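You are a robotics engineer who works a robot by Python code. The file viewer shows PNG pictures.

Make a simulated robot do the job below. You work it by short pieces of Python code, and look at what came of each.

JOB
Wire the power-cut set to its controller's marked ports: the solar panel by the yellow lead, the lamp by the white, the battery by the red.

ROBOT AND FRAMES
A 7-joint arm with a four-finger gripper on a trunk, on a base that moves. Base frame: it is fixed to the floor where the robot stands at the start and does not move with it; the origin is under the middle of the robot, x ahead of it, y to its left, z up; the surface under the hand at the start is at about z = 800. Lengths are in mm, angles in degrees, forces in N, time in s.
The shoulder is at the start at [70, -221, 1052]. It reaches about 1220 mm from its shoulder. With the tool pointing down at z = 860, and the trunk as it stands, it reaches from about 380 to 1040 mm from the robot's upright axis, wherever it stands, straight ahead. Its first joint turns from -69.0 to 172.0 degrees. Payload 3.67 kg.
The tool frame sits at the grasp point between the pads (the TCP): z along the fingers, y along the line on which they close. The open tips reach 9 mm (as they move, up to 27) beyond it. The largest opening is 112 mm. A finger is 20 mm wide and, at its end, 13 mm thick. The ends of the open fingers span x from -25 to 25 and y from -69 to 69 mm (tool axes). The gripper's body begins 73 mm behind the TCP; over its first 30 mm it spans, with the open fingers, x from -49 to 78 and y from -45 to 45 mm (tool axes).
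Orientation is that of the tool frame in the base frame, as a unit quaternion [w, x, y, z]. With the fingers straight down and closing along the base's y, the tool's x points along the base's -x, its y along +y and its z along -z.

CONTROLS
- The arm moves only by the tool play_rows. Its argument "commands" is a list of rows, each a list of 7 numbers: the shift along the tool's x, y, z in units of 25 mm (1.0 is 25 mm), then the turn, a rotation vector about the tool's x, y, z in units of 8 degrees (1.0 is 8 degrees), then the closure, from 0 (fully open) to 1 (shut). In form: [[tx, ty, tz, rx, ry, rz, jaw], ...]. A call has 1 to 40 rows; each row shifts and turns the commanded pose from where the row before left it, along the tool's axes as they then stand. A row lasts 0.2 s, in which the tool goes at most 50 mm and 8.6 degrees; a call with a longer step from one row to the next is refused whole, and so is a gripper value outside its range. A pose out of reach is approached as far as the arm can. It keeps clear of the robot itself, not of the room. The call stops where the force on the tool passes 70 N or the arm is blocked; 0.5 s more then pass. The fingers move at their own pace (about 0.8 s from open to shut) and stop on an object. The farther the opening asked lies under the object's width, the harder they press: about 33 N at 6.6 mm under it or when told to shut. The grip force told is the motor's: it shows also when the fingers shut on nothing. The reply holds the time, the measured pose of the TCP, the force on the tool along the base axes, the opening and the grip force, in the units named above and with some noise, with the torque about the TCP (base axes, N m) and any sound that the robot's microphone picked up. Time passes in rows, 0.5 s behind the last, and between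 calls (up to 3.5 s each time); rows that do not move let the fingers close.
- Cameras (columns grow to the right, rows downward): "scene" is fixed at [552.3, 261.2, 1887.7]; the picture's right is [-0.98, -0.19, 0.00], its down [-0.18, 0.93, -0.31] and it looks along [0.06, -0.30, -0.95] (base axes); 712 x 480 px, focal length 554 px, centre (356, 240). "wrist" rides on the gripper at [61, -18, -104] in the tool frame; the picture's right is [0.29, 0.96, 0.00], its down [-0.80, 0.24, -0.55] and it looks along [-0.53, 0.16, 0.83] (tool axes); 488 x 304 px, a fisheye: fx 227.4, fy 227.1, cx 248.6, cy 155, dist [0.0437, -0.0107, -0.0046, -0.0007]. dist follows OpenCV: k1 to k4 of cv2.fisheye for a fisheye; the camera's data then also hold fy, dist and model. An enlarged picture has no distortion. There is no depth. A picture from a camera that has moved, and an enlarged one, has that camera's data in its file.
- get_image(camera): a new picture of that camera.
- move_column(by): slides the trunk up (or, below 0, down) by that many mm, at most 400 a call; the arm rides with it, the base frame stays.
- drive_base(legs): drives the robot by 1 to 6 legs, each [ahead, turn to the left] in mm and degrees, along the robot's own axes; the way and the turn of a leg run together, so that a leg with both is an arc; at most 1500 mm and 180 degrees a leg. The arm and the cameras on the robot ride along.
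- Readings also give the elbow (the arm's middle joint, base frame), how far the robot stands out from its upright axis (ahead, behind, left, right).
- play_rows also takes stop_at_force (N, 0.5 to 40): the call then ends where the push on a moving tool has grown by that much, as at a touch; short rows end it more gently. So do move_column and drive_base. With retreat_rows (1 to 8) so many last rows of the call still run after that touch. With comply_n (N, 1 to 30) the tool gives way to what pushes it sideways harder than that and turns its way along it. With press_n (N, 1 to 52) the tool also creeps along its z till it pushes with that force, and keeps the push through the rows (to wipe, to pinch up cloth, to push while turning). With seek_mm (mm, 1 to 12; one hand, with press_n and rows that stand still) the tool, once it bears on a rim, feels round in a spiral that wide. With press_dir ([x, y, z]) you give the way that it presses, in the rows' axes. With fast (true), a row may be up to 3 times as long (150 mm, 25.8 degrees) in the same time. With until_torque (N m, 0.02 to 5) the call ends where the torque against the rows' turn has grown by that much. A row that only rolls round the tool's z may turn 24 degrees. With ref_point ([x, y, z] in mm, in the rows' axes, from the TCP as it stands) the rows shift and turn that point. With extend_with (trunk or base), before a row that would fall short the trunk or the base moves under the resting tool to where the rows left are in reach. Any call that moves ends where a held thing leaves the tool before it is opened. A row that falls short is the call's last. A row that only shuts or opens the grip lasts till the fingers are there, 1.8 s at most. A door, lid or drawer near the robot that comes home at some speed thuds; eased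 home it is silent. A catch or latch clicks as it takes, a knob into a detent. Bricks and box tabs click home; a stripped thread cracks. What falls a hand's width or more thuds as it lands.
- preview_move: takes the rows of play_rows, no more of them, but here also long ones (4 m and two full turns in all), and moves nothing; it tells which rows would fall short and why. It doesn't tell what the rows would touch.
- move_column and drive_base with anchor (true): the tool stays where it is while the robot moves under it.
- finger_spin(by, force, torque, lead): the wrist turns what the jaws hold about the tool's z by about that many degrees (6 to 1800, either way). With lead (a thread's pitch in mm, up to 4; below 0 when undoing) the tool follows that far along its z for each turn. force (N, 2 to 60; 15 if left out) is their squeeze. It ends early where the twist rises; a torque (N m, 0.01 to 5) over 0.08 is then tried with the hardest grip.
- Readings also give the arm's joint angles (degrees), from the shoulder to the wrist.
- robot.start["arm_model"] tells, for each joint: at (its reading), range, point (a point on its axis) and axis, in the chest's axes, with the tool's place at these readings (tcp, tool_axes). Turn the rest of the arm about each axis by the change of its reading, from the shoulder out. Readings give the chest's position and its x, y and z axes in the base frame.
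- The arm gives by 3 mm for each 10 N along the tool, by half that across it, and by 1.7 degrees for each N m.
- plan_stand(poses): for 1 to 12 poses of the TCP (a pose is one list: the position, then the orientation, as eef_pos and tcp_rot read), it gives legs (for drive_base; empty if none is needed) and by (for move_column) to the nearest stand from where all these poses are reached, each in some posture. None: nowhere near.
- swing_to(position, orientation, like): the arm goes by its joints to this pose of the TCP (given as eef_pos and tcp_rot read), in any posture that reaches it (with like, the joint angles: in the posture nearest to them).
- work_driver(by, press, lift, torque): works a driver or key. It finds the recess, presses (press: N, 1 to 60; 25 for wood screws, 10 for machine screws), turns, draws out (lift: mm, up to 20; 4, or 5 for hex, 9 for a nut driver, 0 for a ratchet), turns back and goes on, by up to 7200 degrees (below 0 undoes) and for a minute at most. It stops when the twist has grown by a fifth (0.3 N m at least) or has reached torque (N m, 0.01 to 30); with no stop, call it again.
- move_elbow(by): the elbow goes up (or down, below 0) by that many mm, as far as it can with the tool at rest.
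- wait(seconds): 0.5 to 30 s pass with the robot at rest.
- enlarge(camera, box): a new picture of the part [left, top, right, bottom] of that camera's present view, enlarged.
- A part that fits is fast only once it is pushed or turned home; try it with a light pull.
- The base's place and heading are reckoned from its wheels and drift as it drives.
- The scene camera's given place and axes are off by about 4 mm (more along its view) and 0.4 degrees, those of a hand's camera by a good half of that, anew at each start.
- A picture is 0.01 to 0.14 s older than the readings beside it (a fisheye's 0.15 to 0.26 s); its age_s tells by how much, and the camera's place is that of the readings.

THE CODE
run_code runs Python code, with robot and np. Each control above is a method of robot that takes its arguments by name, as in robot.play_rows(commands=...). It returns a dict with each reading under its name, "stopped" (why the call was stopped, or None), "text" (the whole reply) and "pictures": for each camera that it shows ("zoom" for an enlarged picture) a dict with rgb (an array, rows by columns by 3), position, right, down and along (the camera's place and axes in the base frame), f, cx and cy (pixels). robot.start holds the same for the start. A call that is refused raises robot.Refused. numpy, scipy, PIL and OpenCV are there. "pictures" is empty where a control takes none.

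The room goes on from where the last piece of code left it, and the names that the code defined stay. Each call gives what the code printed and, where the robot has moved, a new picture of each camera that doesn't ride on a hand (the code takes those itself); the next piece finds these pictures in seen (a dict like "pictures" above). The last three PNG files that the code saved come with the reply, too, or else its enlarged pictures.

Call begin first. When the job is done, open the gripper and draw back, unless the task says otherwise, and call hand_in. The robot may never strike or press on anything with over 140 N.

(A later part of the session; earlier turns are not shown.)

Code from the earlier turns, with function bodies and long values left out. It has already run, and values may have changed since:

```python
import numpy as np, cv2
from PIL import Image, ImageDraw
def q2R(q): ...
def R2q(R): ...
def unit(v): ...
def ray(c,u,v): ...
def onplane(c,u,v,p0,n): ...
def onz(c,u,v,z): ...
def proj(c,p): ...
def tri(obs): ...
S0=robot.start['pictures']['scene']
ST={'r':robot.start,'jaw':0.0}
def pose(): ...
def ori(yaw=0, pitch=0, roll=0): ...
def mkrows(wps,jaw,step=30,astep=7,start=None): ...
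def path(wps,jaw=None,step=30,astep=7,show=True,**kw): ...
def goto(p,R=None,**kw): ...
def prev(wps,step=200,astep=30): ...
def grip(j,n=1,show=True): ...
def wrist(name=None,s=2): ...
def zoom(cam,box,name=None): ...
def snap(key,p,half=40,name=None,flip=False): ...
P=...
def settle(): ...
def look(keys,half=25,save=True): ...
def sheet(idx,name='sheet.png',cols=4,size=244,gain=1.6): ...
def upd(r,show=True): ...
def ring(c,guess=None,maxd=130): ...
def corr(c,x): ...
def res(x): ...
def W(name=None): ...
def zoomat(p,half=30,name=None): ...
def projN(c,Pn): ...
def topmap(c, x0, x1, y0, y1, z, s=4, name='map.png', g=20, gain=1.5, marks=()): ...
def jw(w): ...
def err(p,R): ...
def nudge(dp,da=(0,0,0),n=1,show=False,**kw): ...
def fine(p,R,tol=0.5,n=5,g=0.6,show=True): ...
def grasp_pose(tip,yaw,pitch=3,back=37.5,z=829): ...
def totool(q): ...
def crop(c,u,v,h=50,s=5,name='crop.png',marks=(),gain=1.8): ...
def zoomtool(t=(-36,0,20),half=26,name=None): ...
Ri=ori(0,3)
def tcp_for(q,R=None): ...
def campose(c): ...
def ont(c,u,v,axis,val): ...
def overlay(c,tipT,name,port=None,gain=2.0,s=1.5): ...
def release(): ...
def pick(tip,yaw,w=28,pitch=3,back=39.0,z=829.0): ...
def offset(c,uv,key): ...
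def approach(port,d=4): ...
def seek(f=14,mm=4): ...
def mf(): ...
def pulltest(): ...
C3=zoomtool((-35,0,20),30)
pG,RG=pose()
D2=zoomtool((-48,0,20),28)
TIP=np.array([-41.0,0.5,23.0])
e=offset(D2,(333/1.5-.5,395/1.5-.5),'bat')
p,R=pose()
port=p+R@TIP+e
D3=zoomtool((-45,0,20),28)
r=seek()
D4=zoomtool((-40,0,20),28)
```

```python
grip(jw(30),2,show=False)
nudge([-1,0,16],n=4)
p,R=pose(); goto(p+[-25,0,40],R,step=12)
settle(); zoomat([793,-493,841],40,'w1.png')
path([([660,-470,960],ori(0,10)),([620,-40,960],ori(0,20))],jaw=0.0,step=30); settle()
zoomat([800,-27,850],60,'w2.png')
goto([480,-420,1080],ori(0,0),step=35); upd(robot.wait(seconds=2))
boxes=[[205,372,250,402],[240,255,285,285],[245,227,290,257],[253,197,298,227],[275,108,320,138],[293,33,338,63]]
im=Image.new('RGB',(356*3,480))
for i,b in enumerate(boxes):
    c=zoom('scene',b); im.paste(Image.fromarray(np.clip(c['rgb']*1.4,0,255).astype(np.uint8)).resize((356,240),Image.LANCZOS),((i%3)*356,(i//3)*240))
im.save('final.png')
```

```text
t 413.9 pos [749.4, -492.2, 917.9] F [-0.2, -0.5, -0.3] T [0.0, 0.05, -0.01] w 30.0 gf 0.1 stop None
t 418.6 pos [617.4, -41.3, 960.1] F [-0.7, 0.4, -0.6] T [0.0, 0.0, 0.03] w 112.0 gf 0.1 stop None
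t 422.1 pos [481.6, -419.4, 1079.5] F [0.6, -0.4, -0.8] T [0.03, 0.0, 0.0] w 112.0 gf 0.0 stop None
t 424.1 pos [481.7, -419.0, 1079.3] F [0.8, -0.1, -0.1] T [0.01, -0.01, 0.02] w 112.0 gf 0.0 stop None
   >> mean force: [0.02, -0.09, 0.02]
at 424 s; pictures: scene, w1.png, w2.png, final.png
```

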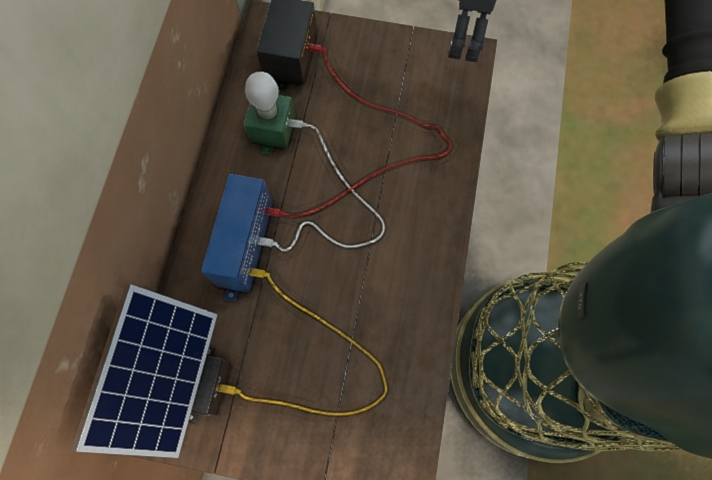

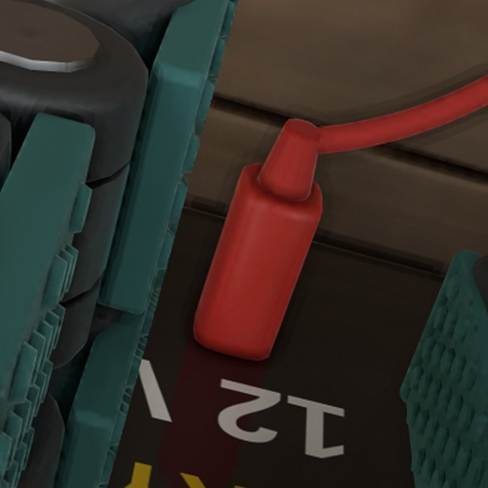

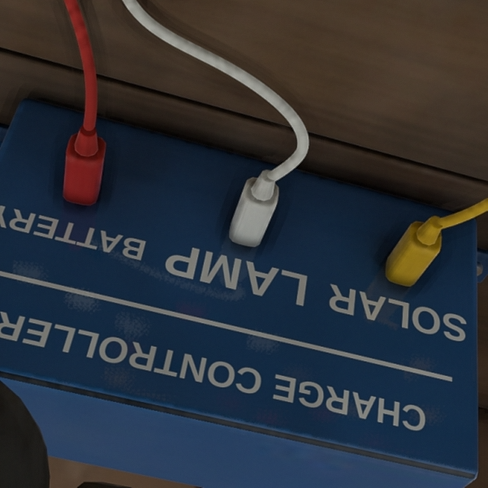

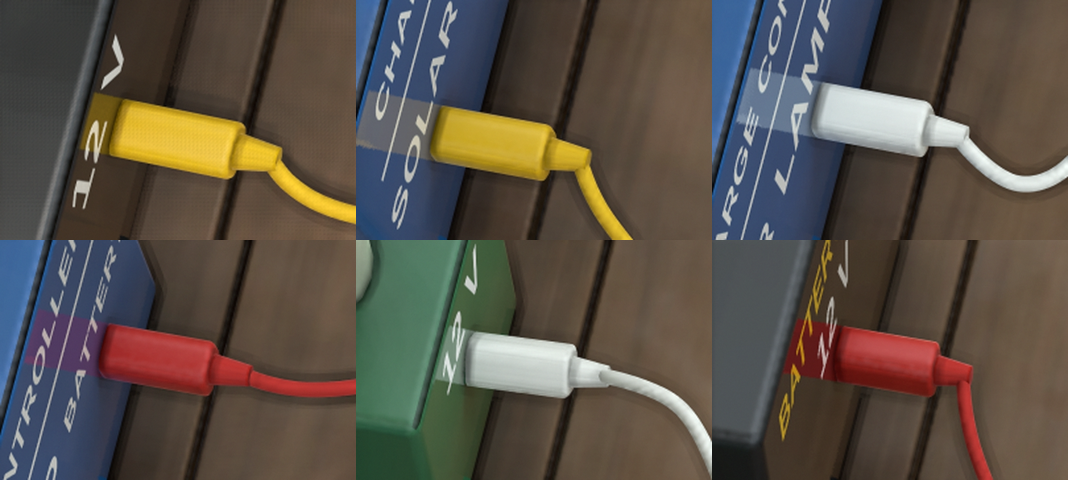

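Request:
hand_in()

```text
Handed in.
```

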